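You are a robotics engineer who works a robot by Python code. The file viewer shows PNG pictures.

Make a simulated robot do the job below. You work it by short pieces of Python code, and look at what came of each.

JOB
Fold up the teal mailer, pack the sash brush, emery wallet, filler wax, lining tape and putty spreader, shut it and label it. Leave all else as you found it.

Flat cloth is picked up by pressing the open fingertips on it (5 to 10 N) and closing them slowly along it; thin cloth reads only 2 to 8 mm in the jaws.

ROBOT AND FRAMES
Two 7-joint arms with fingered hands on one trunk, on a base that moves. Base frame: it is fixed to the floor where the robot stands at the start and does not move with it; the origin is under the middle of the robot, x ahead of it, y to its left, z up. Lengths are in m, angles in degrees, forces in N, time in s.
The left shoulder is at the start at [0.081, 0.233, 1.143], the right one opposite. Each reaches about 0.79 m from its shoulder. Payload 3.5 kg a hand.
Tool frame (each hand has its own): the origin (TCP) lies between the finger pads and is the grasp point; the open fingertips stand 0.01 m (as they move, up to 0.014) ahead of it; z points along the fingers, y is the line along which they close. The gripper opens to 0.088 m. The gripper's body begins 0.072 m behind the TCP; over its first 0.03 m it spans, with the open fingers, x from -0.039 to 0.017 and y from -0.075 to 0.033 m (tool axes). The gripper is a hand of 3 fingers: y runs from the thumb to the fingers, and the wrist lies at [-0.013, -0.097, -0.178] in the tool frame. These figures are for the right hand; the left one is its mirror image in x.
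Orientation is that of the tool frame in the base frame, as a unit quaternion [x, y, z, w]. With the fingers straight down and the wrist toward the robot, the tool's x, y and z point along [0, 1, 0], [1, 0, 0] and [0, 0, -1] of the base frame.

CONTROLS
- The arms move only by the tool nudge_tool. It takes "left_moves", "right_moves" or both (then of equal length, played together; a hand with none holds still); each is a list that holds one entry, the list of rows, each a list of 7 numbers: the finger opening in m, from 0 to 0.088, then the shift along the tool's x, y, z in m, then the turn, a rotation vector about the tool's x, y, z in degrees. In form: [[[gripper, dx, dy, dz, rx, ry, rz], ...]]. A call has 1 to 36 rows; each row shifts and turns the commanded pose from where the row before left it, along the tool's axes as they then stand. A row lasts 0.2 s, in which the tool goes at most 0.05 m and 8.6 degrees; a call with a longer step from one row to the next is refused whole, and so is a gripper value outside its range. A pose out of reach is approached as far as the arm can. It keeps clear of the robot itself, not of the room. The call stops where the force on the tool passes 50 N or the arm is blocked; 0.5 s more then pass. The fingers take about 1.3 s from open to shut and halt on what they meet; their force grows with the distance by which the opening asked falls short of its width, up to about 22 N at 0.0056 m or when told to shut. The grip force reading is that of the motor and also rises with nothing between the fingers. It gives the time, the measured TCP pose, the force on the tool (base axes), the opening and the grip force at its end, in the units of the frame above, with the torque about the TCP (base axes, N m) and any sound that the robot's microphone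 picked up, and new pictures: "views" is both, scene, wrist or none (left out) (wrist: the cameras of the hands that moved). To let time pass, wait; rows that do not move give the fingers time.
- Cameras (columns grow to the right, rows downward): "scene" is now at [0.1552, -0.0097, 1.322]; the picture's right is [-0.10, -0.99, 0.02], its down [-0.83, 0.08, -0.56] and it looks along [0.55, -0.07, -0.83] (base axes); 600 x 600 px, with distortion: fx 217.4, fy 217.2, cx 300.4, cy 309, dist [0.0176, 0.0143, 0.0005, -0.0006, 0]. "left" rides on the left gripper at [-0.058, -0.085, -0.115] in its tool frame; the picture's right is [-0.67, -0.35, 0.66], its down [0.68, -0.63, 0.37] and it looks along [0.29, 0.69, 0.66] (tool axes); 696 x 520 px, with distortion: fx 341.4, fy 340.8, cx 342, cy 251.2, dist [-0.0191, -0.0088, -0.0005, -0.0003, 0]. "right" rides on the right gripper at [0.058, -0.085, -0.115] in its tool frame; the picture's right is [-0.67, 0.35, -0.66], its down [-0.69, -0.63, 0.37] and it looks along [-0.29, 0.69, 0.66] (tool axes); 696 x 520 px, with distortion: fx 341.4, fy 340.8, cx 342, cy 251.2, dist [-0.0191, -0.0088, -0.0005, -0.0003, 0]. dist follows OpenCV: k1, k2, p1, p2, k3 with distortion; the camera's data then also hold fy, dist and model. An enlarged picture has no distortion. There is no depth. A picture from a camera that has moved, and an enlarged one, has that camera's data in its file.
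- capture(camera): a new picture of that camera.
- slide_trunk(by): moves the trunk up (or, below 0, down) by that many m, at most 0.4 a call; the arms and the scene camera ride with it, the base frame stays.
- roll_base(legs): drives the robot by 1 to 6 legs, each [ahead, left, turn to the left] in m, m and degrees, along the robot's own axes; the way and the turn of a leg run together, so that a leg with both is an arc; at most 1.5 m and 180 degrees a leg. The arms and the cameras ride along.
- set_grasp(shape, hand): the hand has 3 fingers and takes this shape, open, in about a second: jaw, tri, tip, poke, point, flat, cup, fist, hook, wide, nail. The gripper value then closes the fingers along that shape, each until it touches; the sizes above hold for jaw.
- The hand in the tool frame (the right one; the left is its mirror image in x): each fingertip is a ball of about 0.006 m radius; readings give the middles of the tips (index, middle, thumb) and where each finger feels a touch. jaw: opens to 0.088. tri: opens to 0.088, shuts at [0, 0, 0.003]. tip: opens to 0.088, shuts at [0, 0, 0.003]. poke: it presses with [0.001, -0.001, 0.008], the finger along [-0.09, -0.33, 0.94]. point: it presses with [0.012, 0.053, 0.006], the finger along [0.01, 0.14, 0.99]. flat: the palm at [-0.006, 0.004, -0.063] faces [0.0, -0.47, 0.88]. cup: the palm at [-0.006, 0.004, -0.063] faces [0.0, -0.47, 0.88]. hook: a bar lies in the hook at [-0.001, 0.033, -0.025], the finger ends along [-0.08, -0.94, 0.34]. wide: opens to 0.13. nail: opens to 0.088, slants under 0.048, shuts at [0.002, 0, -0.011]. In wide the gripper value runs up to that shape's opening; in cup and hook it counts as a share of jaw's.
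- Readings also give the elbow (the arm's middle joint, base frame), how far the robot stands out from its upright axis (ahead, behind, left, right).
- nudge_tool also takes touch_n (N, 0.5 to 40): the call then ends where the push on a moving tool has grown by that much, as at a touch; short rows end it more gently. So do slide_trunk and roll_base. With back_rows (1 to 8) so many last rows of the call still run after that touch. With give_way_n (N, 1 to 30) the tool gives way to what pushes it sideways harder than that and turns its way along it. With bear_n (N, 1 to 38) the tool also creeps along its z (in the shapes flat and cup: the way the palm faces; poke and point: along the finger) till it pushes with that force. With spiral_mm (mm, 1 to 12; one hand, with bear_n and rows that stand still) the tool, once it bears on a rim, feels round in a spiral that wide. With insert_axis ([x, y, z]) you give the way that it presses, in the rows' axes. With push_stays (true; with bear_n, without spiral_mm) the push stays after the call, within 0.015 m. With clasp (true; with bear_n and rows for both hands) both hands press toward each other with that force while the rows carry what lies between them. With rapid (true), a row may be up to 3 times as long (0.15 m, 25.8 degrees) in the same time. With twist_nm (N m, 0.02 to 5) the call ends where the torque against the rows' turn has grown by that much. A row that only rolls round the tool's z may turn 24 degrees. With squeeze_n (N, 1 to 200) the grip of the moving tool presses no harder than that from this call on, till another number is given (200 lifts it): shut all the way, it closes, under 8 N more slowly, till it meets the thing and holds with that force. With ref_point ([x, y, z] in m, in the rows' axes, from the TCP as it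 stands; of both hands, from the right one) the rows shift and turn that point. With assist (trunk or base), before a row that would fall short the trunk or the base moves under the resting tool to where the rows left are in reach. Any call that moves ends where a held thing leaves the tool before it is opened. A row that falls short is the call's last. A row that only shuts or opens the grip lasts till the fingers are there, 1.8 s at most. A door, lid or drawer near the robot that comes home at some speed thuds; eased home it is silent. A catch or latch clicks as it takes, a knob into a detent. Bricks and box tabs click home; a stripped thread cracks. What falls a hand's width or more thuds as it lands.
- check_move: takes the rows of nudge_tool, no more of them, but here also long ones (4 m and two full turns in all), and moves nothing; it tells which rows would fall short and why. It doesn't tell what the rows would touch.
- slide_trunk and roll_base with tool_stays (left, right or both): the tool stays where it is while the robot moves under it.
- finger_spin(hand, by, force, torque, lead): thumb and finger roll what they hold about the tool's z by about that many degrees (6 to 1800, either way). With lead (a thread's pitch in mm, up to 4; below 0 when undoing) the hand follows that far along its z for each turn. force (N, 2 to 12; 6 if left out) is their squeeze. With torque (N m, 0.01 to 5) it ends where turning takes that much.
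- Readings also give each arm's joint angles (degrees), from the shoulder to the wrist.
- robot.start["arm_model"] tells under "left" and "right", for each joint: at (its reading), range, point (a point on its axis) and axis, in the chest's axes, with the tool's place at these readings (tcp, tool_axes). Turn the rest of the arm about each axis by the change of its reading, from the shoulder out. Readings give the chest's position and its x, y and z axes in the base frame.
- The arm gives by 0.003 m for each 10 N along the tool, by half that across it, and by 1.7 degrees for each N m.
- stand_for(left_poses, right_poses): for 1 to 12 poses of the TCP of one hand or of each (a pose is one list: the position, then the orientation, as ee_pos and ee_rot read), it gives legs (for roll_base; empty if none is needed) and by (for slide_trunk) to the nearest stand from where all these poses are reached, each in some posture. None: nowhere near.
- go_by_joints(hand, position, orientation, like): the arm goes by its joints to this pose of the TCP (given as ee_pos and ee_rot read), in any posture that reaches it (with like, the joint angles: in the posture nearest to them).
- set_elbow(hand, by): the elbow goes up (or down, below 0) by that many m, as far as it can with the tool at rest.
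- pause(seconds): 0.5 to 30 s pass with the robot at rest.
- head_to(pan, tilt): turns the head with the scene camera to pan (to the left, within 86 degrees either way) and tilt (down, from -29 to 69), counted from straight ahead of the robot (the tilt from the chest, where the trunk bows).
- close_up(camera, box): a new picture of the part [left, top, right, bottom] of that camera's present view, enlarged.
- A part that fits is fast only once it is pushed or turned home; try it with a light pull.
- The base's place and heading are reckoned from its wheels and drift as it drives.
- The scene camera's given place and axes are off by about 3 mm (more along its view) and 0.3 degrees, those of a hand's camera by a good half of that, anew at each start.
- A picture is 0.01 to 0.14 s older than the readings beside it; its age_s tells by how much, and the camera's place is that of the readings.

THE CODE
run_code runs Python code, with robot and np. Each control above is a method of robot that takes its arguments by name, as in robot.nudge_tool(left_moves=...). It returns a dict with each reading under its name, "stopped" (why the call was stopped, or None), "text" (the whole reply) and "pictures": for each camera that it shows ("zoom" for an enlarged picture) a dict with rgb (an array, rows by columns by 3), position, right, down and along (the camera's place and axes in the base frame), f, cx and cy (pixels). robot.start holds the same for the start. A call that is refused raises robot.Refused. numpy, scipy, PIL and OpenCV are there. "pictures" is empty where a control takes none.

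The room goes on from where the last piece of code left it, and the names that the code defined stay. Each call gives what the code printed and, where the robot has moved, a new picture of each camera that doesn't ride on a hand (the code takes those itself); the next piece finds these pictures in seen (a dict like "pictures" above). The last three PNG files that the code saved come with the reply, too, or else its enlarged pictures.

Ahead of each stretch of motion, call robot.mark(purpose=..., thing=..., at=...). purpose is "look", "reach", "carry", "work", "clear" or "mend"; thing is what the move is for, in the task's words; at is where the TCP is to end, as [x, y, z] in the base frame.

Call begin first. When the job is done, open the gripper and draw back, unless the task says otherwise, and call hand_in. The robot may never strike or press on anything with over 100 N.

Request:
begin()

```text
The code runs in /workdir/runs/start0.
time: 0.0
left_ee_pos: [0.5604, 0.0316, 1.0288]
left_ee_rot: [0.707, 0.708, 0.0, -0.001]
left_wrist_force: [0.1, 0.1, -0.4]
left_wrist_torque: [0.05, 0.03, 0.02]
left_finger_gap: 0.0877
left_grasp_force: 0.0
left_shape: jaw
left_fingertips: [[-0.0049, 0.049, 0.0018], [0.009, 0.0504, 0.0033], [-0.0001, -0.0498, 0.0013]]
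left_joint angles: [101.1, 43.1, -71.0, 98.3, 94.6, -102.0, 109.7]
left_elbow: [0.368, 0.3157, 1.1918]
right_ee_pos: [0.3724, -0.3159, 0.8974]
right_ee_rot: [0.706, 0.708, -0.001, -0.002]
right_wrist_force: [0.4, -0.3, 0.4]
right_wrist_torque: [0.0, -0.01, 0.02]
right_finger_gap: 0.0875
right_grasp_force: 0.1
right_shape: jaw
right_fingertips: [[0.0047, 0.0488, 0.0022], [-0.0095, 0.0498, 0.0026], [0.0003, -0.0497, 0.0009]]
right_joint angles: [-0.4, 82.8, 0.5, 144.2, 70.8, -82.0, 82.5]
right_elbow: [0.0791, -0.5379, 1.0839]
trunk travel left (down, up): [-0.207, 0.247]
robot x, y, heading: [-0.0001, 0.0032, -0.2]
stands out: [0.624, 0.23, 0.371, 0.61]
chest position: [0.022, -0.0006, 1.1293]
chest axes: [[0.9864, 0.0002, -0.1646], [0.0, 1.0, 0.0012], [0.1646, -0.0011, 0.9864]]
head pan, tilt: [-5.9, 46.7]
at 0 s; pictures: scene
```

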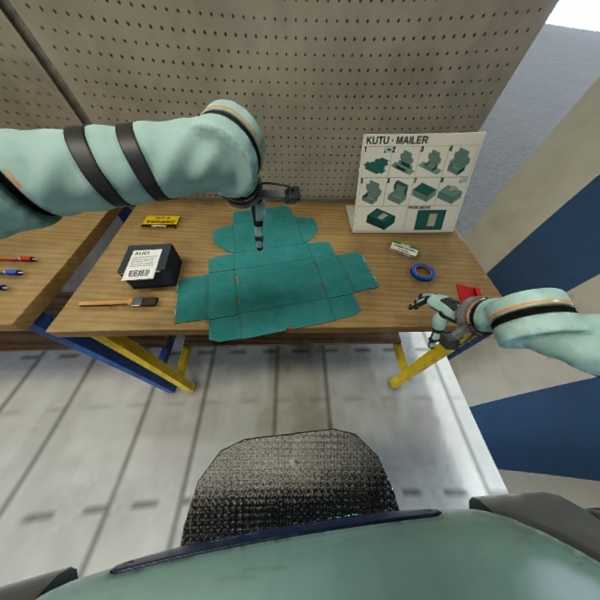

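```python
import os, json
from PIL import Image
print(robot.start.keys())
print({k:v for k,v in robot.start['pictures']['scene'].items() if k!='rgb'})
print(json.dumps(robot.start['arm_model']))
def save(p,name):
    Image.fromarray(p['rgb']).save(name)
r=robot.close_up(camera='scene',box=[340,120,500,250]); save(r['pictures']['zoom'],'card.png')
print(r['text'])
r=robot.close_up(camera='scene',box=[160,170,400,360]); save(r['pictures']['zoom'],'box.png'); zb=r['pictures']['zoom']
r=robot.close_up(camera='scene',box=[60,190,220,330]); save(r['pictures']['zoom'],'left.png')
```

```text
dict_keys(['stopped', 'text', 'time', 'left_ee_pos', 'left_ee_rot', 'left_wrist_force', 'left_wrist_torque', 'left_finger_gap', 'left_grasp_force', 'left_shape', 'left_fingertips', 'left_joint angles', 'left_elbow', 'right_ee_pos', 'right_ee_rot', 'right_wrist_force', 'right_wrist_torque', 'right_finger_gap', 'right_grasp_force', 'right_shape', 'right_fingertips', 'right_joint angles', 'right_elbow', 'trunk travel left (down, up)', 'robot x, y, heading', 'stands out', 'chest position', 'chest axes', 'head pan, tilt', 'pictures', 'arm_model'])
{'position': array([ 0.1552, -0.0097,  1.322 ]), 'right': array([-0.101 , -0.9948,  0.0157]), 'down': array([-0.8265,  0.0751, -0.558 ]), 'along': array([ 0.5539, -0.0694, -0.8297]), 'f': 217.4, 'cx': 300.4, 'cy': 309.0, 'fy': 217.2, 'dist': array([ 0.0176,  0.0143,  0.0005, -0.0006,  0.    ]), 'model': 'radial', 'age_s': 0.028}
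{"left": {"at": [101.12, 43.11, -71.03, 98.32, 94.56, -102.04, 109.7], "range": [[-66.0, 170.0], [-23.0, 147.0], [-147.0, 147.0], [2.0, 144.0], [-164.0, 164.0], [-164.0, 164.0], [-172.0, 172.0]], "point": [[0.0366, 0.1743, 0.0006], [0.0561, 0.2347, 0.0233], [0.1357, 0.2678, 0.0501], [0.3315, 0.3182, 0.1166], [0.3774, 0.2357, 0.1336], [0.4184, 0.0465, 0.1505], [0.4584, 0.0465, 0.1127]], "axis": [[0.0007, -0.9557, -0.2944], [-0.1957, -0.2889, 0.9372], [-0.8817, -0.3665, -0.2971], [0.3246, -0.0144, -0.9457], [-0.2111, 0.9736, -0.0873], [-0.9238, 0.2911, -0.2488], [-0.7264, 0.0004, 0.6873]], "slides": [false, false, false, false, false, false, false], "tcp": [0.5436, 0.0337, -0.0087], "tool_axes": [[-0.0006, 1.0, -0.0012], [0.986, 0.0008, 0.1665], [0.1665, -0.0011, -0.986]]}, "right": {"at": [-0.42, 82.81, 0.51, 144.18, 70.79, -81.97, 82.49], "range": [[-66.0, 170.0], [-23.0, 147.0], [-147.0, 147.0], [2.0, 144.0], [-164.0, 164.0], [-164.0, 164.0], [-172.0, 172.0]], "point": [[0.0365, -0.1717, 0.001], [0.0364, -0.2391, 0.0011], [0.0361, -0.3287, -0.0101], [0.0644, -0.538, -0.0361], [0.1415, -0.4814, -0.0287], [0.2557, -0.3254, -0.0086], [0.2956, -0.3254, -0.0465]], "axis": [[-0.001, -0.955, 0.2966], [-1.0, 0.0023, 0.004], [-0.0028, -0.9923, -0.124], [-0.0052, -0.124, 0.9923], [0.5875, 0.8026, 0.1034], [0.9541, -0.111, 0.2782], [0.7251, 0.0002, -0.6887]], "slides": [false, false, false, false, false, false, false], "tcp": [0.3805, -0.3128, -0.1681], "tool_axes": [[-0.0018, 1.0, -0.0017], [0.9864, 0.002, 0.1646], [0.1646, -0.0013, -0.9864]]}}
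3.85 times; it has an f, cx and cy of its own
at 0 s; pictures: card.png, box.png, left.png
```

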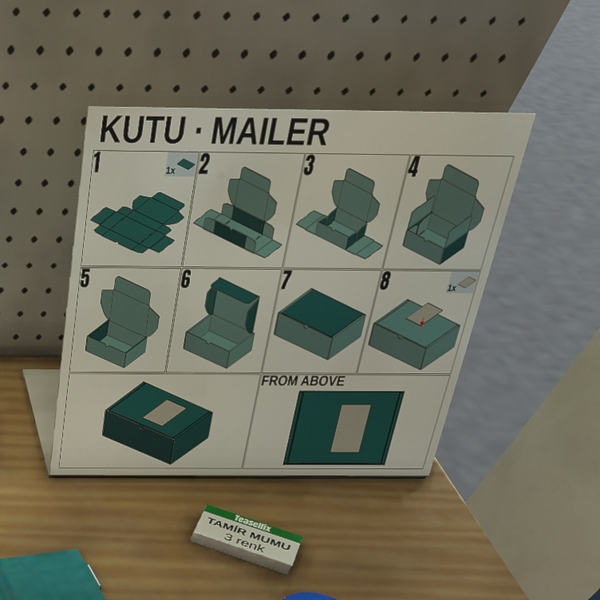

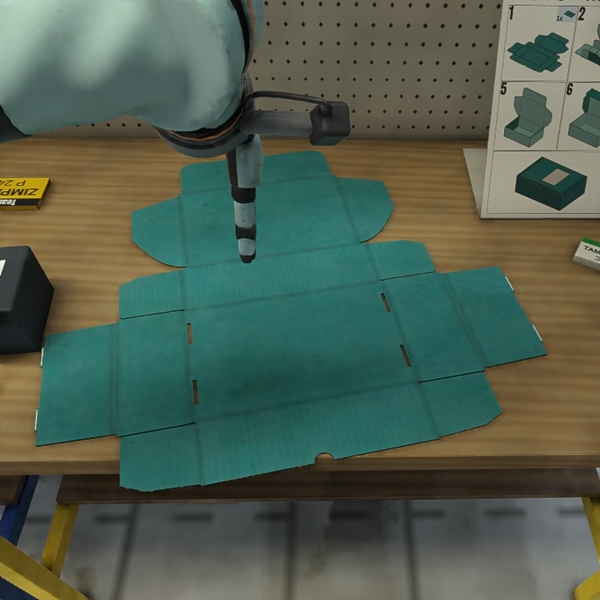

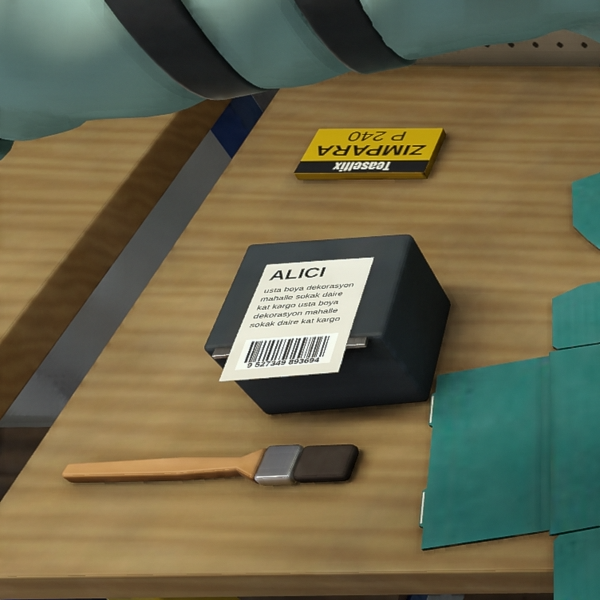

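```python
r=robot.close_up(camera='scene',box=[358,140,428,210]); save(r['pictures']['zoom'],'c1.png')
r=robot.close_up(camera='scene',box=[410,140,480,210]); save(r['pictures']['zoom'],'c2.png')
r=robot.close_up(camera='scene',box=[380,220,520,360]); save(r['pictures']['zoom'],'right.png')
```

```text
at 0 s; pictures: c1.png, c2.png, right.png
```

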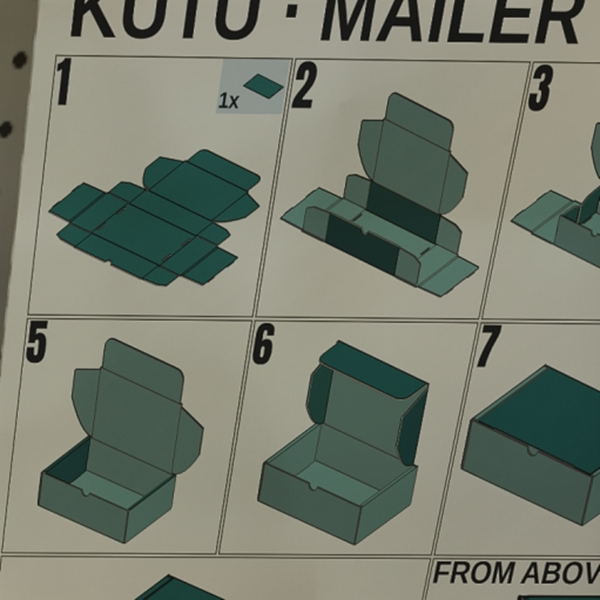

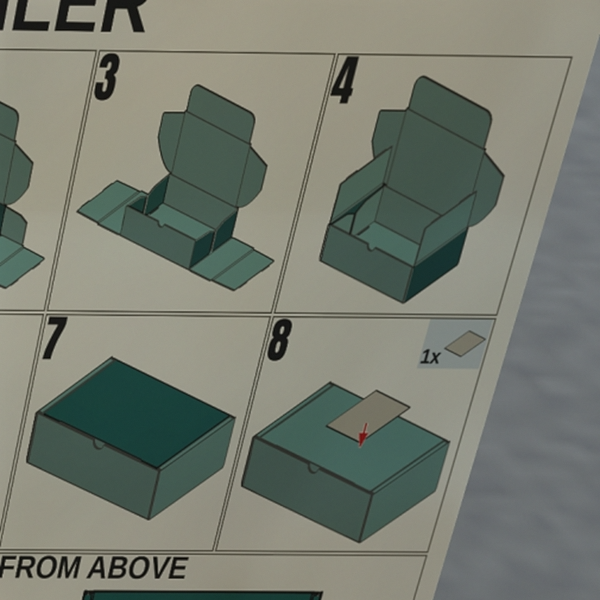

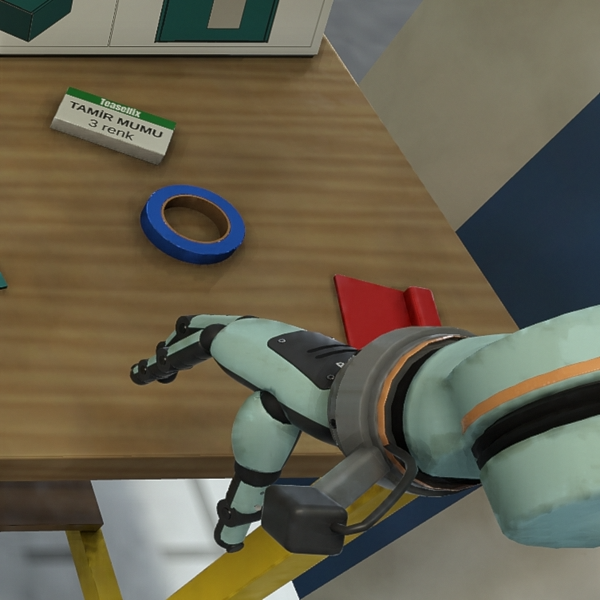

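```python
r=robot.capture(camera='left'); L0=r['pictures']['left']; save(L0,'l0.png'); print({k:v for k,v in L0.items() if k!='rgb'})
r=robot.capture(camera='right'); R0=r['pictures']['right']; save(R0,'r0.png'); print({k:v for k,v in R0.items() if k!='rgb'})
r=robot.close_up(camera='scene',box=[350,180,470,240]); save(r['pictures']['zoom'],'c3.png')
```

```text
{'position': array([ 0.4747, -0.0259,  1.1449]), 'right': array([-0.3488, -0.669 , -0.6563]), 'down': array([-0.6304,  0.6858, -0.3639]), 'along': array([ 0.6935,  0.2868, -0.6609]), 'f': 341.4, 'cx': 342.0, 'cy': 251.2, 'fy': 340.8, 'dist': array([-0.0191, -0.0088, -0.0005, -0.0003,  0.    ]), 'model': 'radial', 'age_s': 0.031}
{'position': array([ 0.2878, -0.2582,  1.0133]), 'right': array([ 0.3507, -0.6696,  0.6546]), 'down': array([-0.6292, -0.6863, -0.3649]), 'along': array([ 0.6936, -0.2839, -0.662 ]), 'f': 341.4, 'cx': 342.0, 'cy': 251.2, 'fy': 340.8, 'dist': array([-0.0191, -0.0088, -0.0005, -0.0003,  0.    ]), 'model': 'radial', 'age_s': 0.037}
at 0 s; pictures: l0.png, r0.png, c3.png
```

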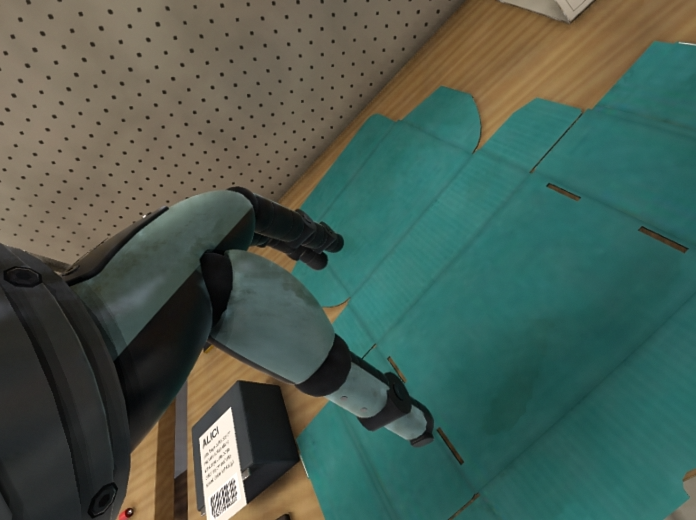

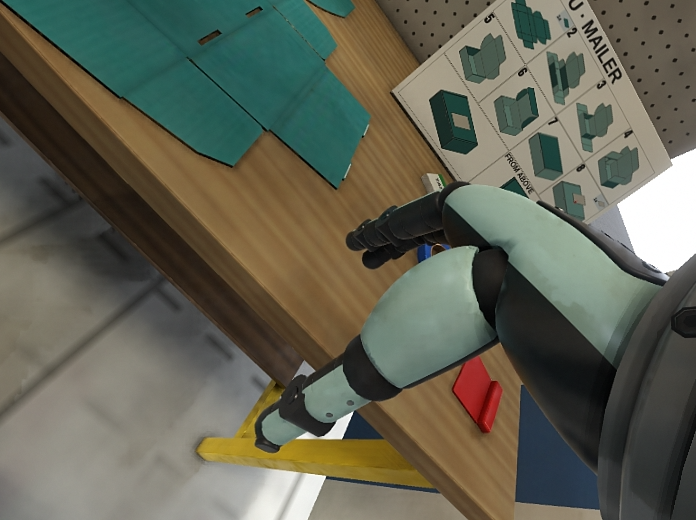

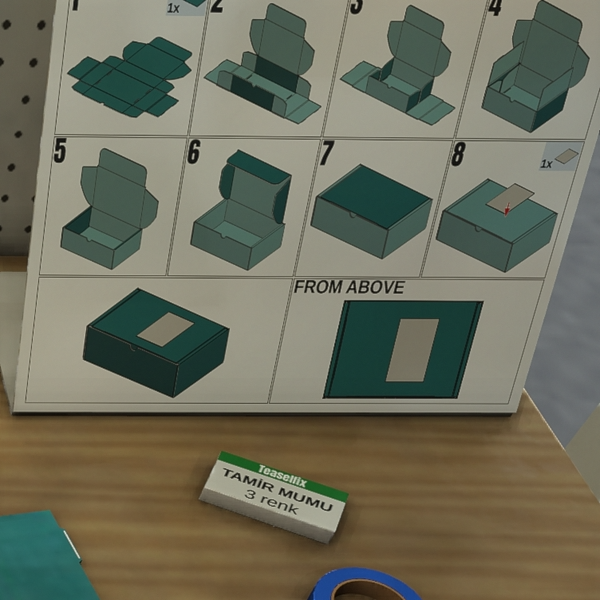

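```python
import cv2
from scipy.spatial.transform import Rotation as Rot
from PIL import ImageDraw
np.set_printoptions(precision=4,suppress=True,linewidth=150)
def ray(p,u,v):
    f=p['f']; fy=p.get('fy',f) or f
    d=p.get('dist',None)
    if d is not None:
        K=np.array([[f,0,p['cx']],[0,fy,p['cy']],[0,0,1.]])
        x,y=cv2.undistortPoints(np.array([[[u,v]]],float),K,np.array(d,float))[0,0]
    else:
        x=(u-p['cx'])/f; y=(v-p['cy'])/fy
    w=x*np.array(p['right'])+y*np.array(p['down'])+np.array(p['along'])
    return np.array(p['position'],float), w/np.linalg.norm(w)
def onz(p,u,v,z):
    o,w=ray(p,u,v); return o+w*(z-o[2])/w[2]
def proj(p,X):
    X=np.atleast_2d(np.array(X,float))-np.array(p['position'])
    c=np.stack([X@np.array(p['right']),X@np.array(p['down']),X@np.array(p['along'])],1)
    f=p['f']; fy=p.get('fy',f) or f
    d=p.get('dist',None)
    if d is None: d=np.zeros(5)
    K=np.array([[f,0,p['cx']],[0,fy,p['cy']],[0,0,1.]])
    return cv2.projectPoints(c,np.zeros(3),np.zeros(3),K,np.array(d,float))[0][:,0]
def tri(*obs):
    A=np.zeros((3,3));b=np.zeros(3);R=[]
    for p,u,v in obs:
        o,w=ray(p,u,v);M=np.eye(3)-np.outer(w,w);A+=M;b+=M@o;R.append((o,M))
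    X=np.linalg.solve(A,b)
    return X,[round(float(np.linalg.norm(M@(X-o))),4) for o,M in R]
def zoom(cam,box,name=None):
    p=robot.close_up(camera=cam,box=[int(b) for b in box])['pictures']['zoom']
    if name: save(p,name)
    return p
def cap(cam,name=None):
    p=robot.capture(camera=cam)['pictures'][cam]
    if name: save(p,name)
    return p
S0=robot.start['pictures']['scene']
zs1=zoom('scene',[280,230,390,340],'zs1.png')
zl1=zoom('left',[500,130,696,280],'zl1.png')
zr1=zoom('right',[160,0,400,200],'zr1.png')
print({k:v for k,v in zs1.items() if k!='rgb'}, zl1['rgb'].shape)
```

```text
{'position': array([ 0.1552, -0.0097,  1.322 ]), 'right': array([-0.101 , -0.9948,  0.0157]), 'down': array([-0.8265,  0.0751, -0.558 ]), 'along': array([ 0.5539, -0.0694, -0.8297]), 'f': 1187.0, 'cx': 111.6, 'cy': 430.8, 'age_s': 0.028} (517, 696, 3)
at 0 s; pictures: zs1.png, zl1.png, zr1.png
```

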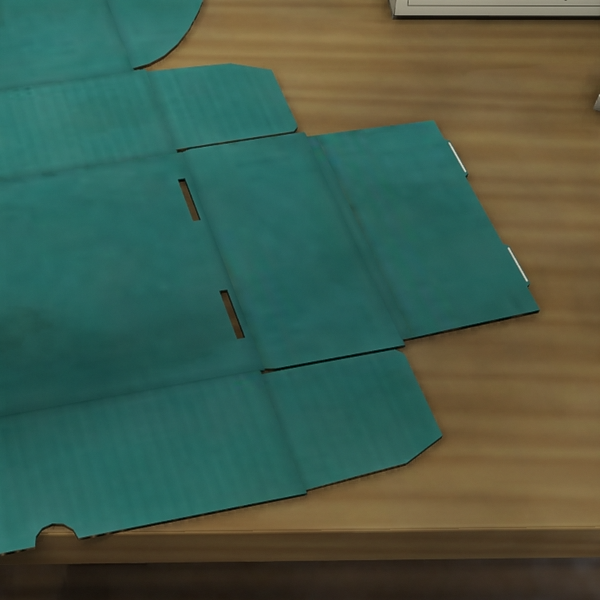

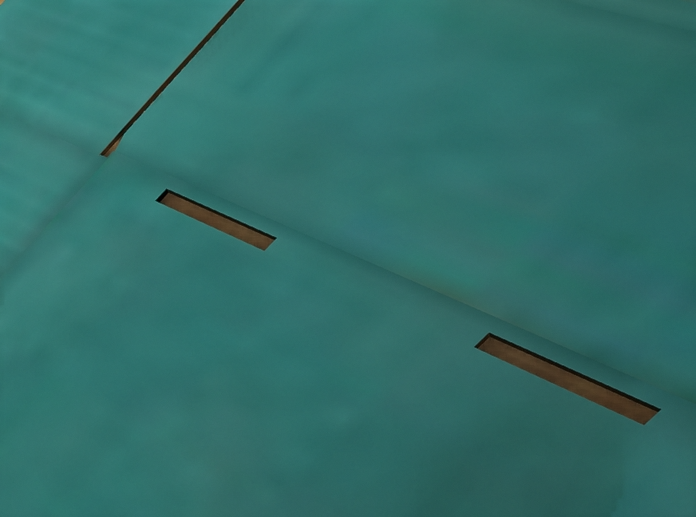

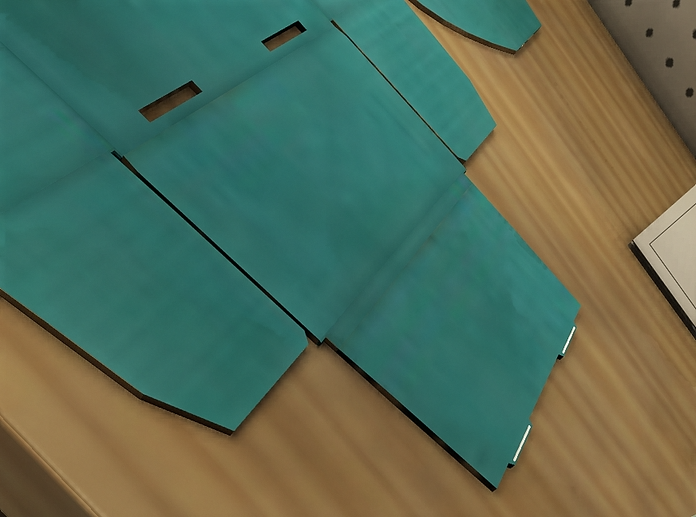

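```python
print(tri((zs1,178,179),(zl1,156,201),(zr1,298,20)))
print(tri((zs1,200,220),(zl1,277,238),(zr1,269,52)))
print(tri((zs1,219,291),(zl1,474,347),(zr1,193,80)))
print(tri((zs1,245,337),(zl1,661,409),(zr1,149,122)))
print(tri((zs1,539,311),(zr1,497,486)))
print(tri((zs1,435,121),(zr1,580,307)))
print(tri((zs1,442,435),(zr1,234,430)))
print(tri((zs1,404,346),(zr1,320,341)))
print(tri((zs1,273,71),(zr1,495,125)))
```

```text
(array([ 0.6853, -0.1135,  0.8034]), [0.0015, 0.002, 0.0035])
(array([ 0.651 , -0.1226,  0.8023]), [0.0017, 0.0017, 0.0033])
(array([ 0.595 , -0.1253,  0.8026]), [0.002, 0.0018, 0.0036])
(array([ 0.5601, -0.1344,  0.8021]), [0.0014, 0.0016, 0.0028])
(array([ 0.5634, -0.3066,  0.8044]), [0.0034, 0.0034])
(array([ 0.724 , -0.2873,  0.8035]), [0.0028, 0.0028])
(array([ 0.4874, -0.2294,  0.8003]), [0.0023, 0.0023])
(array([ 0.5476, -0.2236,  0.8015]), [0.0028, 0.0028])
(array([ 0.7798, -0.1908,  0.8044]), [0.0026, 0.0026])
at 0 s; pictures: none, as the robot has not moved
```

```python
def tiles(cam,box,size):
    out=[]
    l,t,r_,b=box
    for y in range(t,b,size-8):
        for x in range(l,r_,size-8):
            try: out.append(zoom(cam,[x,y,x+size,y+size]))
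            except robot.Refused as e: print(e)
    return out
def ortho(pics,z,xr,yr,res=0.001,grid=0.05,name=None,frame=None):
    # image: up = +x, left=+y
    xs=np.arange(xr[1],xr[0],-res); ys=np.arange(yr[1],yr[0],-res)
    X,Y=np.meshgrid(xs,ys,indexing='ij')
    P=np.stack([X.ravel(),Y.ravel(),np.full(X.size,z)],1)
    if frame is not None: P=frame(P)
    out=np.zeros((len(xs),len(ys),3),np.uint8)
    for p in pics:
        Q=P-np.array(p['position']); c=np.stack([Q@np.array(p['right']),Q@np.array(p['down']),Q@np.array(p['along'])],1)
        x=c[:,0]/c[:,2];y=c[:,1]/c[:,2]
        d=p.get('dist',None)
        if d is not None:
            r2=x*x+y*y;k=1+d[0]*r2+d[1]*r2*r2
            x,y=x*k+2*d[2]*x*y+d[3]*(r2+2*x*x), y*k+d[2]*(r2+2*y*y)+2*d[3]*x*y
        u=(x*p['f']+p['cx']).reshape(X.shape).astype(np.float32);v=(y*(p.get('fy',None) or p['f'])+p['cy']).reshape(X.shape).astype(np.float32)
        im=cv2.remap(p['rgb'],u,v,cv2.INTER_LINEAR)
        h,w=p['rgb'].shape[:2]
        m=(u>1)&(v>1)&(u<w-2)&(v<h-2)&(c[:,2].reshape(X.shape)>0)
        out[m]=im[m]
    I=Image.fromarray(out);D=ImageDraw.Draw(I)
    if grid:
        for g in np.arange(np.ceil(xr[0]/grid)*grid,xr[1],grid):
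            yy=(xr[1]-g)/res; D.line([(0,yy),(12,yy)],fill=(255,255,0)); D.text((14,yy-5),'%.2f'%g,fill=(255,255,0))
            for h in np.arange(np.ceil(yr[0]/grid)*grid,yr[1],grid):
                xx=(yr[1]-h)/res; D.line([(xx-2,yy),(xx+2,yy)],fill=(255,0,0)); D.line([(xx,yy-2),(xx,yy+2)],fill=(255,0,0))
        for h in np.arange(np.ceil(yr[0]/grid)*grid,yr[1],grid):
            xx=(yr[1]-h)/res; D.text((xx-12,2),'%.2f'%h,fill=(255,255,0))
    if name: I.save(name)
    return out
T0=tiles('scene',[40,180,520,350],100)
o=ortho(T0,0.802,(0.4,1.08),(-0.65,0.65),name='top.png')
o=ortho(T0,0.802,(0.42,1.02),(-0.35,0.35),res=0.0007,name='top2.png')
```

```text
at 0 s; pictures: top.png, top2.png
```

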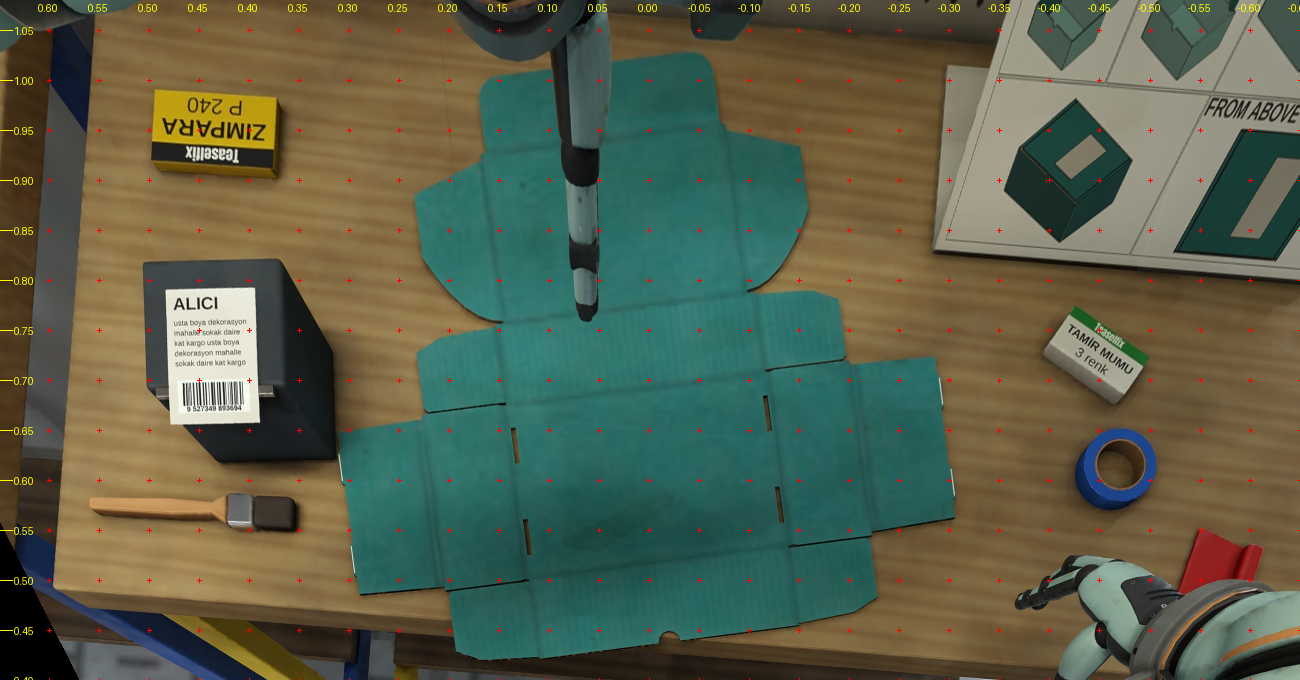

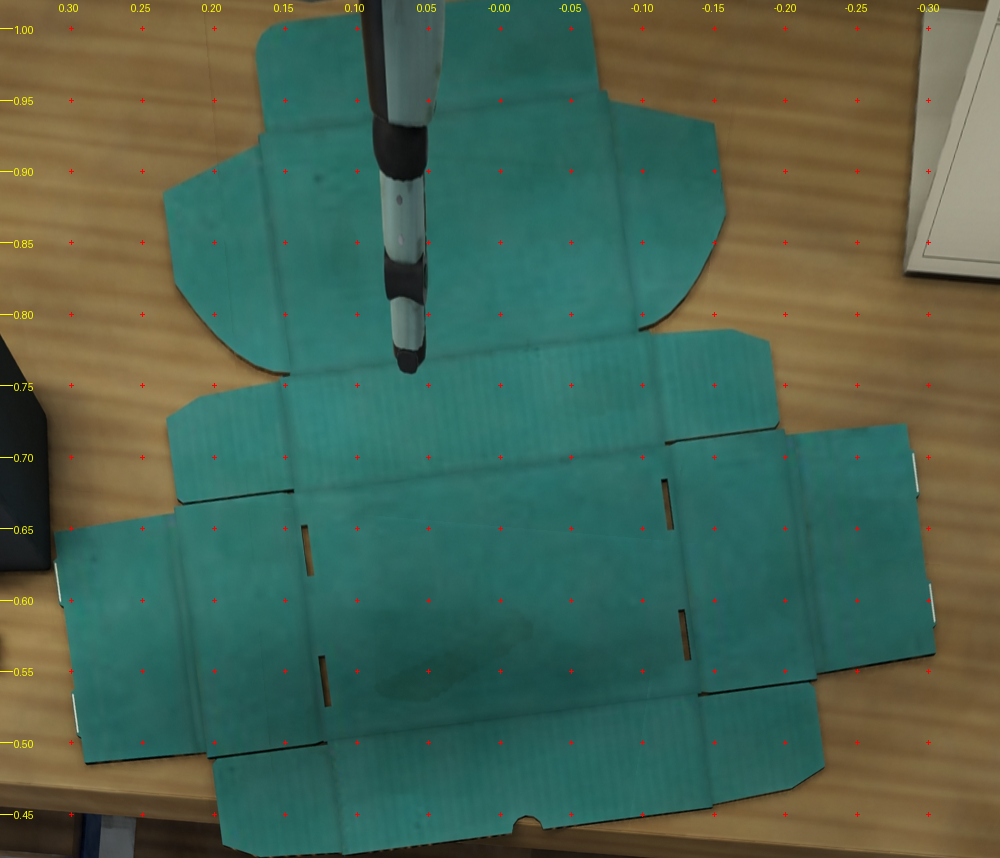

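```python
za=zoom('right',[290,110,406,197],'za.png')
zb=zoom('right',[170,100,286,187],'zb.png')
zc=zoom('right',[230,360,350,460],'zc.png')
```

```text
at 0 s; pictures: za.png, zb.png, zc.png
```

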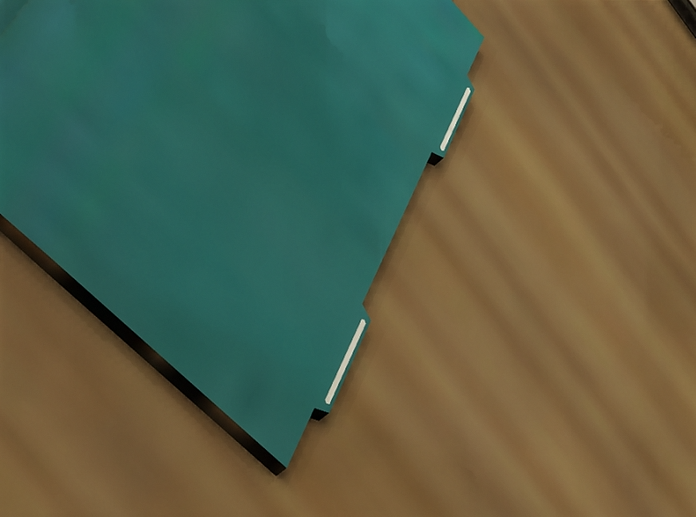

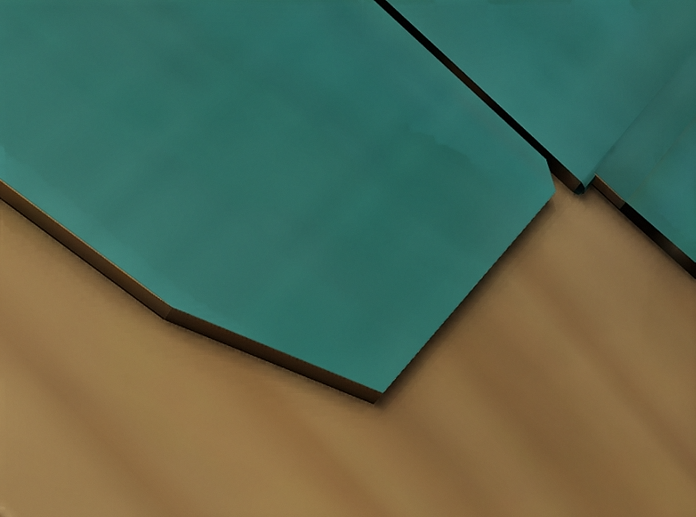

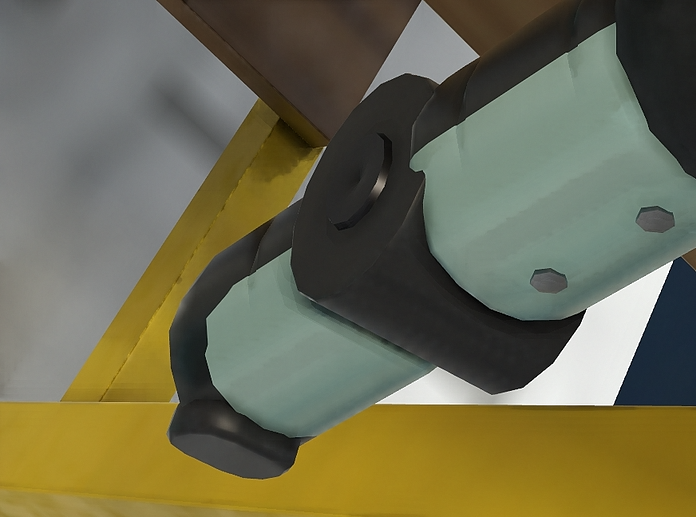

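```python
zd=zoom('left',[350,60,610,220],'zd.png')
ze=zoom('right',[330,170,470,280],'ze.png')
zf=zoom('scene',[395,275,495,375],'zf.png')
```

```text
at 0 s; pictures: zd.png, ze.png, zf.png
```

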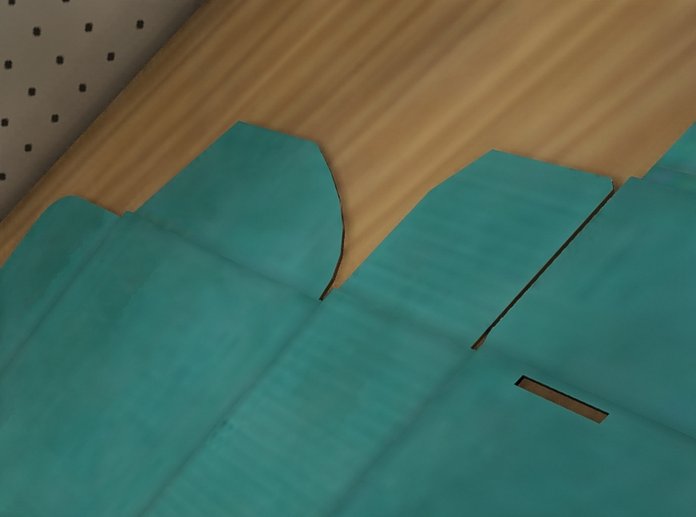

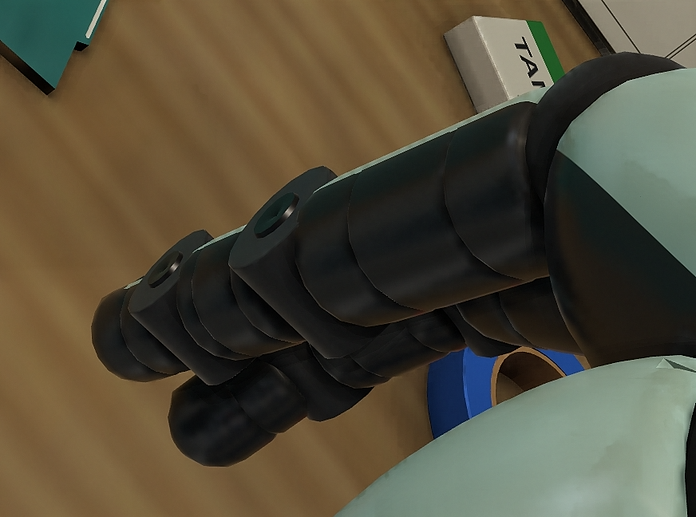

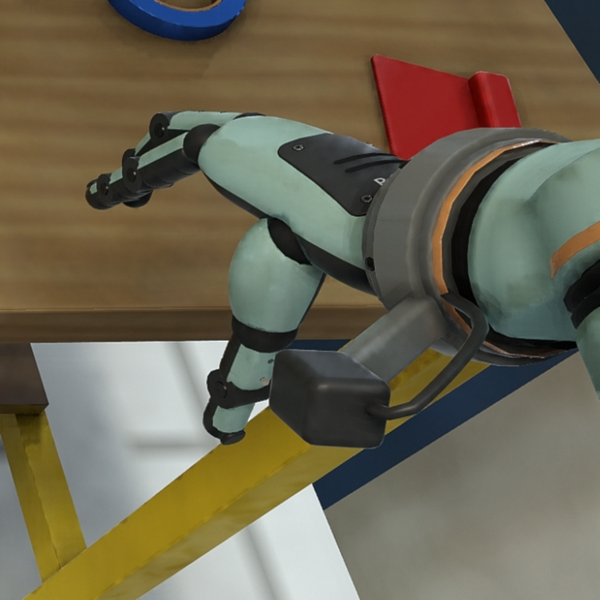

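```python
def tiles2(cam,box,w,h):
    out=[]
    l,t,r_,b=box
    for y in range(t,b,h-10):
        for x in range(l,r_,w-10):
            x0=min(x,696-w);y0=min(y,520-h)
            out.append(zoom(cam,[x0,y0,x0+w,y0+h]))
    return out
TL=tiles2('left',[170,0,696,520],232,174)
TR=tiles2('right',[0,0,560,450],232,174)
ang0=np.radians(7.4); C0=np.array([0.605,0.002,0.0])
def mkframe(C,a):
    R=Rot.from_euler('z',a).as_matrix()
    return lambda P: P@R.T+np.array([C[0],C[1],0])
F0=mkframe(C0,ang0)
oS=ortho(T0,0.802,(-0.2,0.45),(-0.35,0.35),res=0.0007,name='oS.png',frame=F0)
oL=ortho(TL,0.802,(-0.2,0.45),(-0.35,0.35),res=0.0007,name='oL.png',frame=F0)
oR=ortho(TR,0.802,(-0.2,0.45),(-0.35,0.35),res=0.0007,name='oR.png',frame=F0)
```

```text
at 0 s; pictures: oS.png, oL.png, oR.png
```

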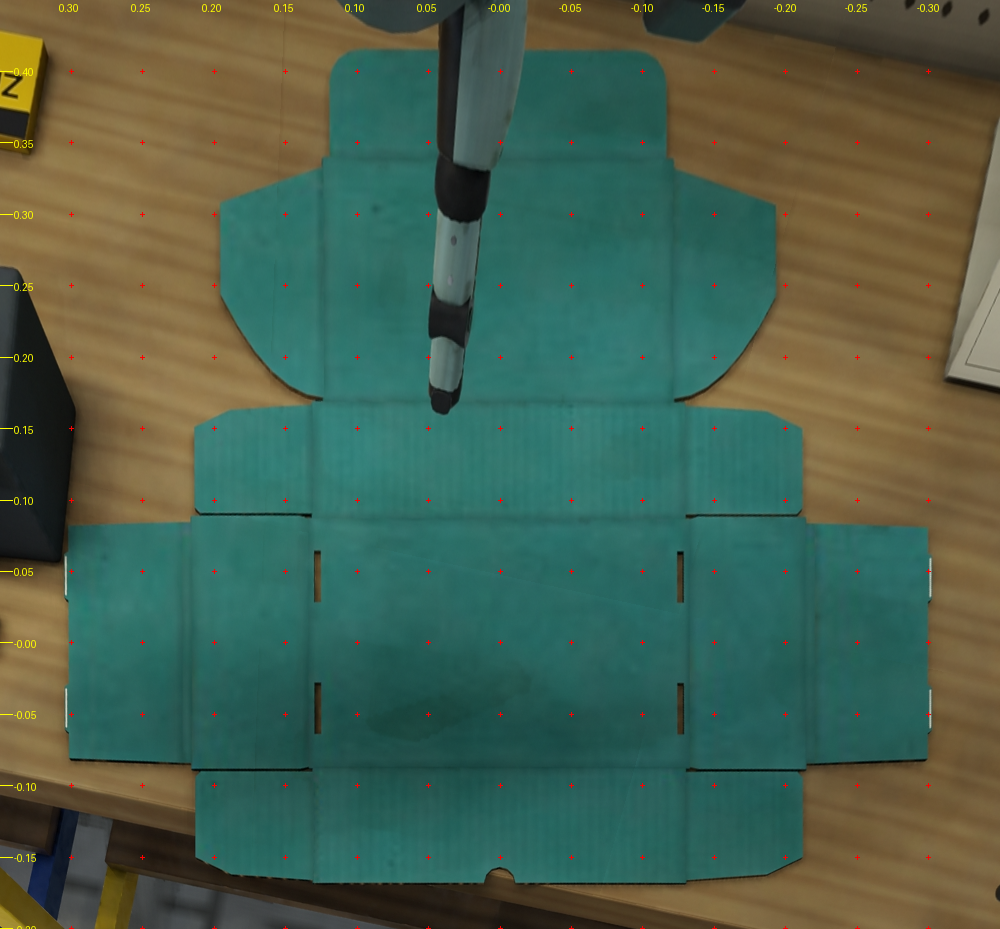

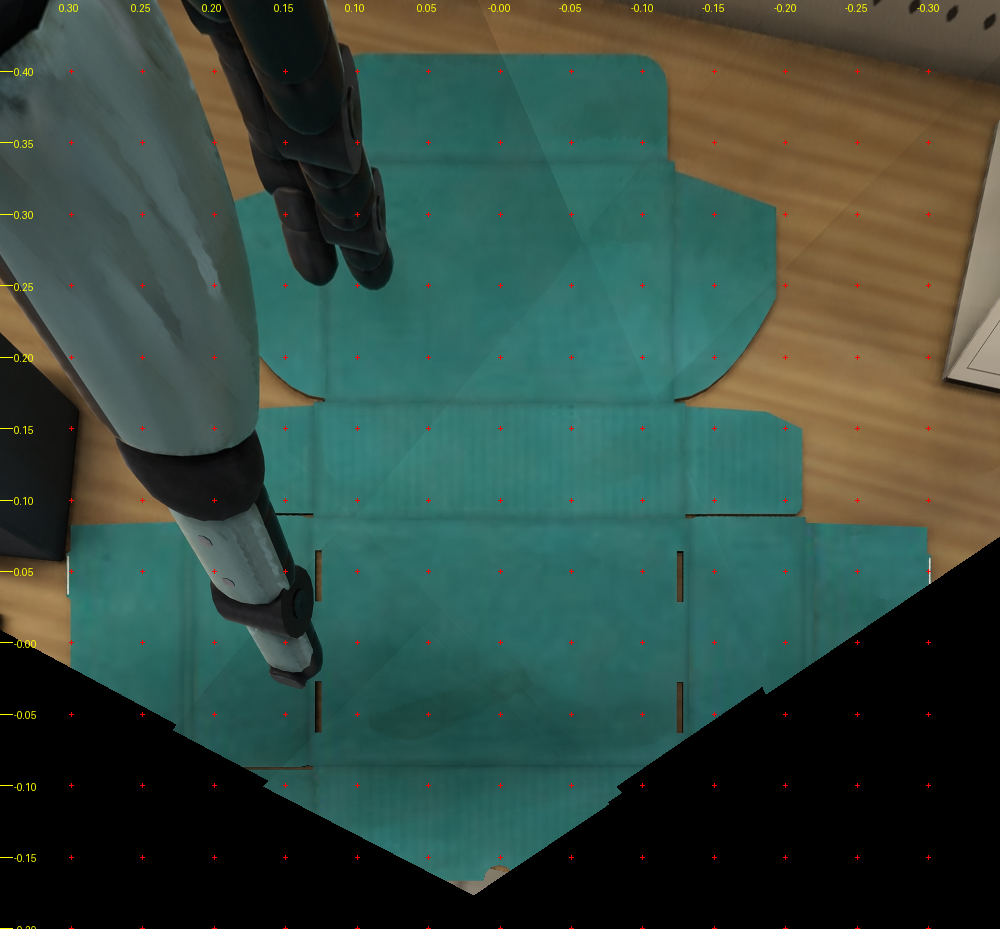

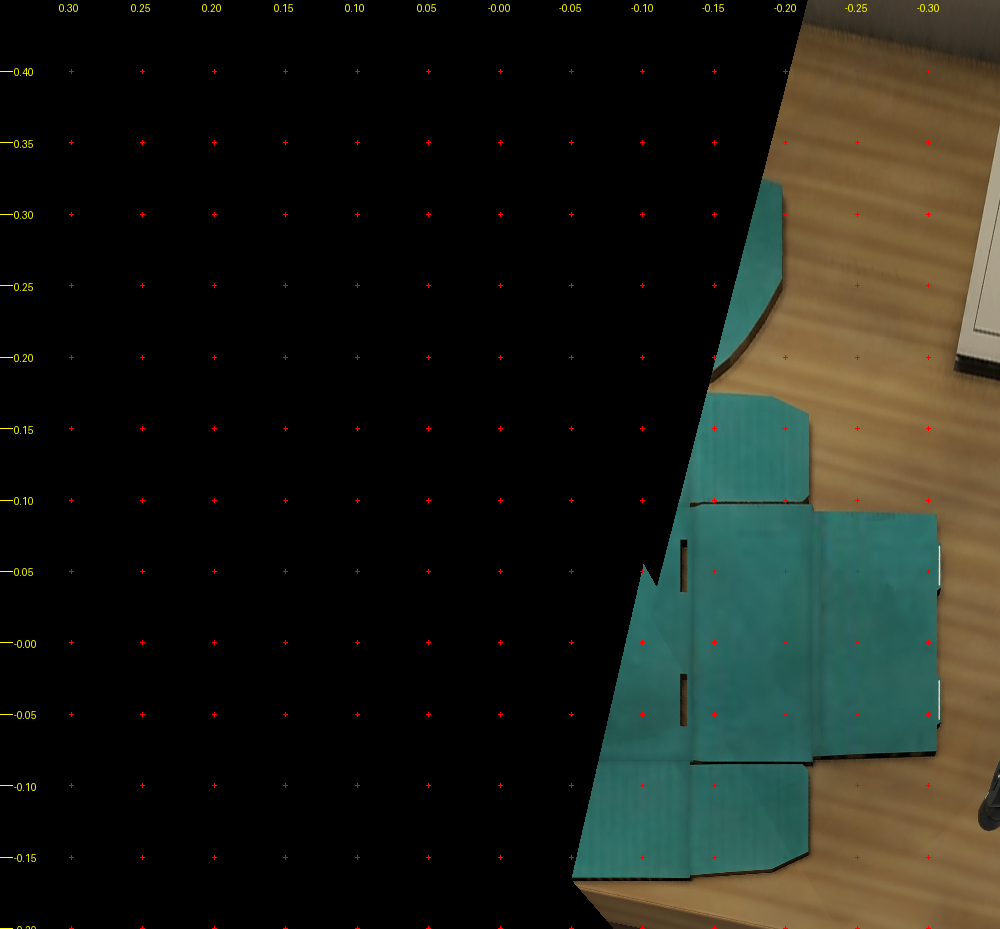

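```python
from scipy.optimize import least_squares
from scipy.spatial.transform import Slerp
AM=robot.start['arm_model']
ST=dict(robot.start)
def upd(r):
    for k,v in r.items():
        if k not in('pictures',): ST[k]=v
    return r
def fk_chest(h,q):
    m=AM[h]; R=np.eye(3); t=np.zeros(3); pts=[]
    for i in range(7):
        p=np.array(m['point'][i]); a=np.array(m['axis'][i]); a=a/np.linalg.norm(a)
        pts.append(R@p+t)
        Ri=Rot.from_rotvec(a*np.radians(q[i]-m['at'][i])).as_matrix()
        t=t+R@(p-Ri@p); R=R@Ri
    return R@np.array(m['tcp'])+t, R@np.array(m['tool_axes']).T, np.array(pts)
def chest(): return np.array(ST['chest position']), np.array(ST['chest axes']).T
def fk(h,q,ch=None):
    c,A=ch or chest(); p,R,pts=fk_chest(h,q)
    return c+A@p, A@R, pts@A.T+c
def ik(h,p,R,q0,ch=None,w=0.002):
    rg=np.array(AM[h]['range'])
    q0=np.clip(q0,rg[:,0]+1,rg[:,1]-1)
    def f(q):
        pp,RR,_=fk(h,q,ch)
        return np.r_[(pp-p)*10,Rot.from_matrix(R.T@RR).as_rotvec()*2,w*np.radians(q-q0)]
    s=least_squares(f,q0,bounds=(rg[:,0],rg[:,1]),x_scale=50)
    return s.x, np.linalg.norm(s.fun[:3])/10, np.degrees(np.linalg.norm(s.fun[3:6])/2)
for h in('left','right'):
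    p,R,pts=fk(h,ST[h+'_joint angles']); print(p,ST[h+'_ee_pos']); print(pts)
def pose(h): return np.array(ST[h+'_ee_pos']), Rot.from_quat(ST[h+'_ee_rot']).as_matrix()
# under-bench structure and card
z1=zoom('scene',[130,300,450,460],'under.png')
z2=zoom('scene',[412,203,452,236],'fromabove.png')
```

```text
[0.5567 0.033  1.0312] [0.5604, 0.0316, 1.0288]
[[0.0582 0.1737 1.1241]
 [0.0812 0.2341 1.1433]
 [0.1641 0.2672 1.1567]
 [0.3682 0.3175 1.19  ]
 [0.4163 0.235  1.1992]
 [0.4596 0.0458 1.209 ]
 [0.4927 0.0458 1.1651]]
[ 0.3696 -0.313   0.9005] [0.3724, -0.3159, 0.8974]
[[ 0.0582 -0.1723  1.1241]
 [ 0.0581 -0.2397  1.1241]
 [ 0.056  -0.3293  1.113 ]
 [ 0.0796 -0.5385  1.0824]
 [ 0.1569 -0.4819  1.0771]
 [ 0.2728 -0.3258  1.0784]
 [ 0.3059 -0.3258  1.0344]]
at 0 s; pictures: under.png, fromabove.png
```

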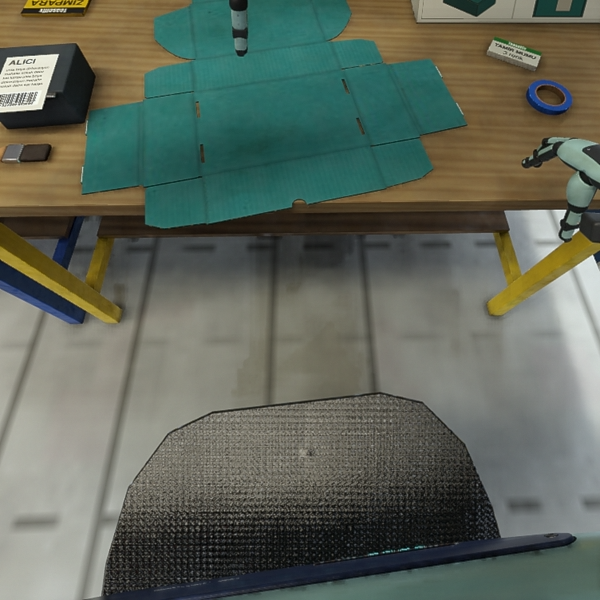

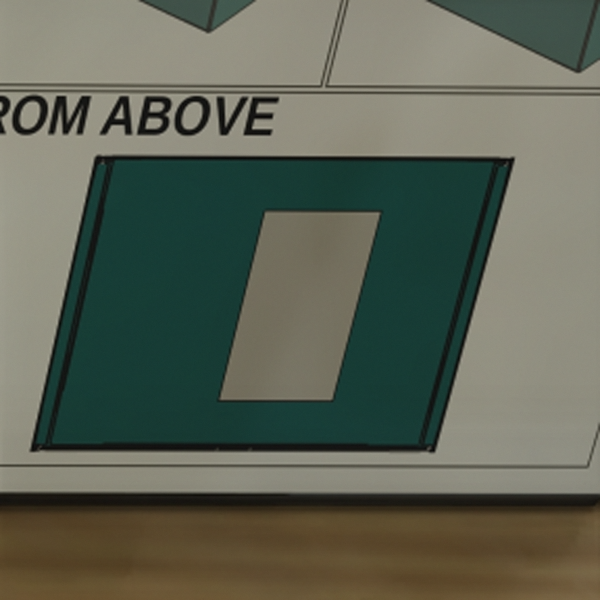

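```python
pR,RR=pose('right')
def intool(p,u,v,xt,h='right'):
    P,R=pose(h); o,w=ray(p,u,v); o=R.T@(o-P); w=R.T@w
    return o+w*(xt-o[0])/w[0]
for n,(u,v,x) in dict(itip=(98,197,.005),dip=(106,184,.012),pip=(130,166,.012),mcp=(201,138,.012),mpip=(160,125,-.003),ttip=(226,428,0),tip_=(218,383,.008),tmcp=(262,335,0),cmc=(290,240,.005),web=(260,216,0.005),back=(300,120,-0.01),flange1=(480,130,-0.013),flange2=(500,362,-0.013),cam=(330,395,0.062)).items():
    print(n,intool(zf,u,v,x))
def tt(*obs):
    X,e=tri(*obs); return RR.T@(X-pR),e
print('index tip',tt((zf,99,196),(ze,128,342)))
print('thumb tip',tt((zf,226,430),(zc,238,420)))
print('thumb ip',tt((zf,216,383),(zc,358,180)))
print('index pip',tt((zf,130,166),(ze,275,214)))
print('index dip',tt((zf,104,186),(ze,163,268)))
H=cv2.getPerspectiveTransform(np.float32([(96,156),(514,158),(436,452),(31,450)]),np.float32([(0.090,0.136),(0.090,-0.136),(-0.090,-0.136),(-0.090,0.136)]))
print(cv2.perspectiveTransform(np.float32([[(265,211),(381,212),(333,401),(219,400)]]),H))
```

```text
itip [0.005  0.052  0.0091]
dip [ 0.012   0.0465 -0.0088]
pip [ 0.012   0.0426 -0.0262]
mcp [ 0.012   0.0259 -0.0658]
mpip [-0.003   0.0565 -0.0318]
ttip [ 0.     -0.0516  0.0058]
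tip_ [ 0.008  -0.0418 -0.012 ]
tmcp [ 0.     -0.0347 -0.0327]
cmc [ 0.005  -0.0201 -0.0709]
web [ 0.005  -0.0063 -0.0643]
back [-0.01    0.0181 -0.0833]
flange1 [-0.013  -0.0248 -0.1333]
flange2 [-0.013  -0.0797 -0.0972]
cam [ 0.062  -0.0956 -0.1235]
index tip (array([0.0041, 0.0521, 0.0057]), [0.0023, 0.0023])
thumb tip (array([-0.0139, -0.0467,  0.0243]), [0.0018, 0.0018])
thumb ip (array([-0.0094, -0.0314,  0.013 ]), [0.0004, 0.0004])
index pip (array([ 0.0124,  0.0414, -0.0297]), [0.0018, 0.0018])
index dip (array([ 0.012 ,  0.0459, -0.0108]), [0.0022, 0.0022])
[[[ 0.0577  0.0175]
  [ 0.0574 -0.0584]
  [-0.0583 -0.0583]
  [-0.058   0.0179]]]
at 0 s; pictures: none, as the robot has not moved
```

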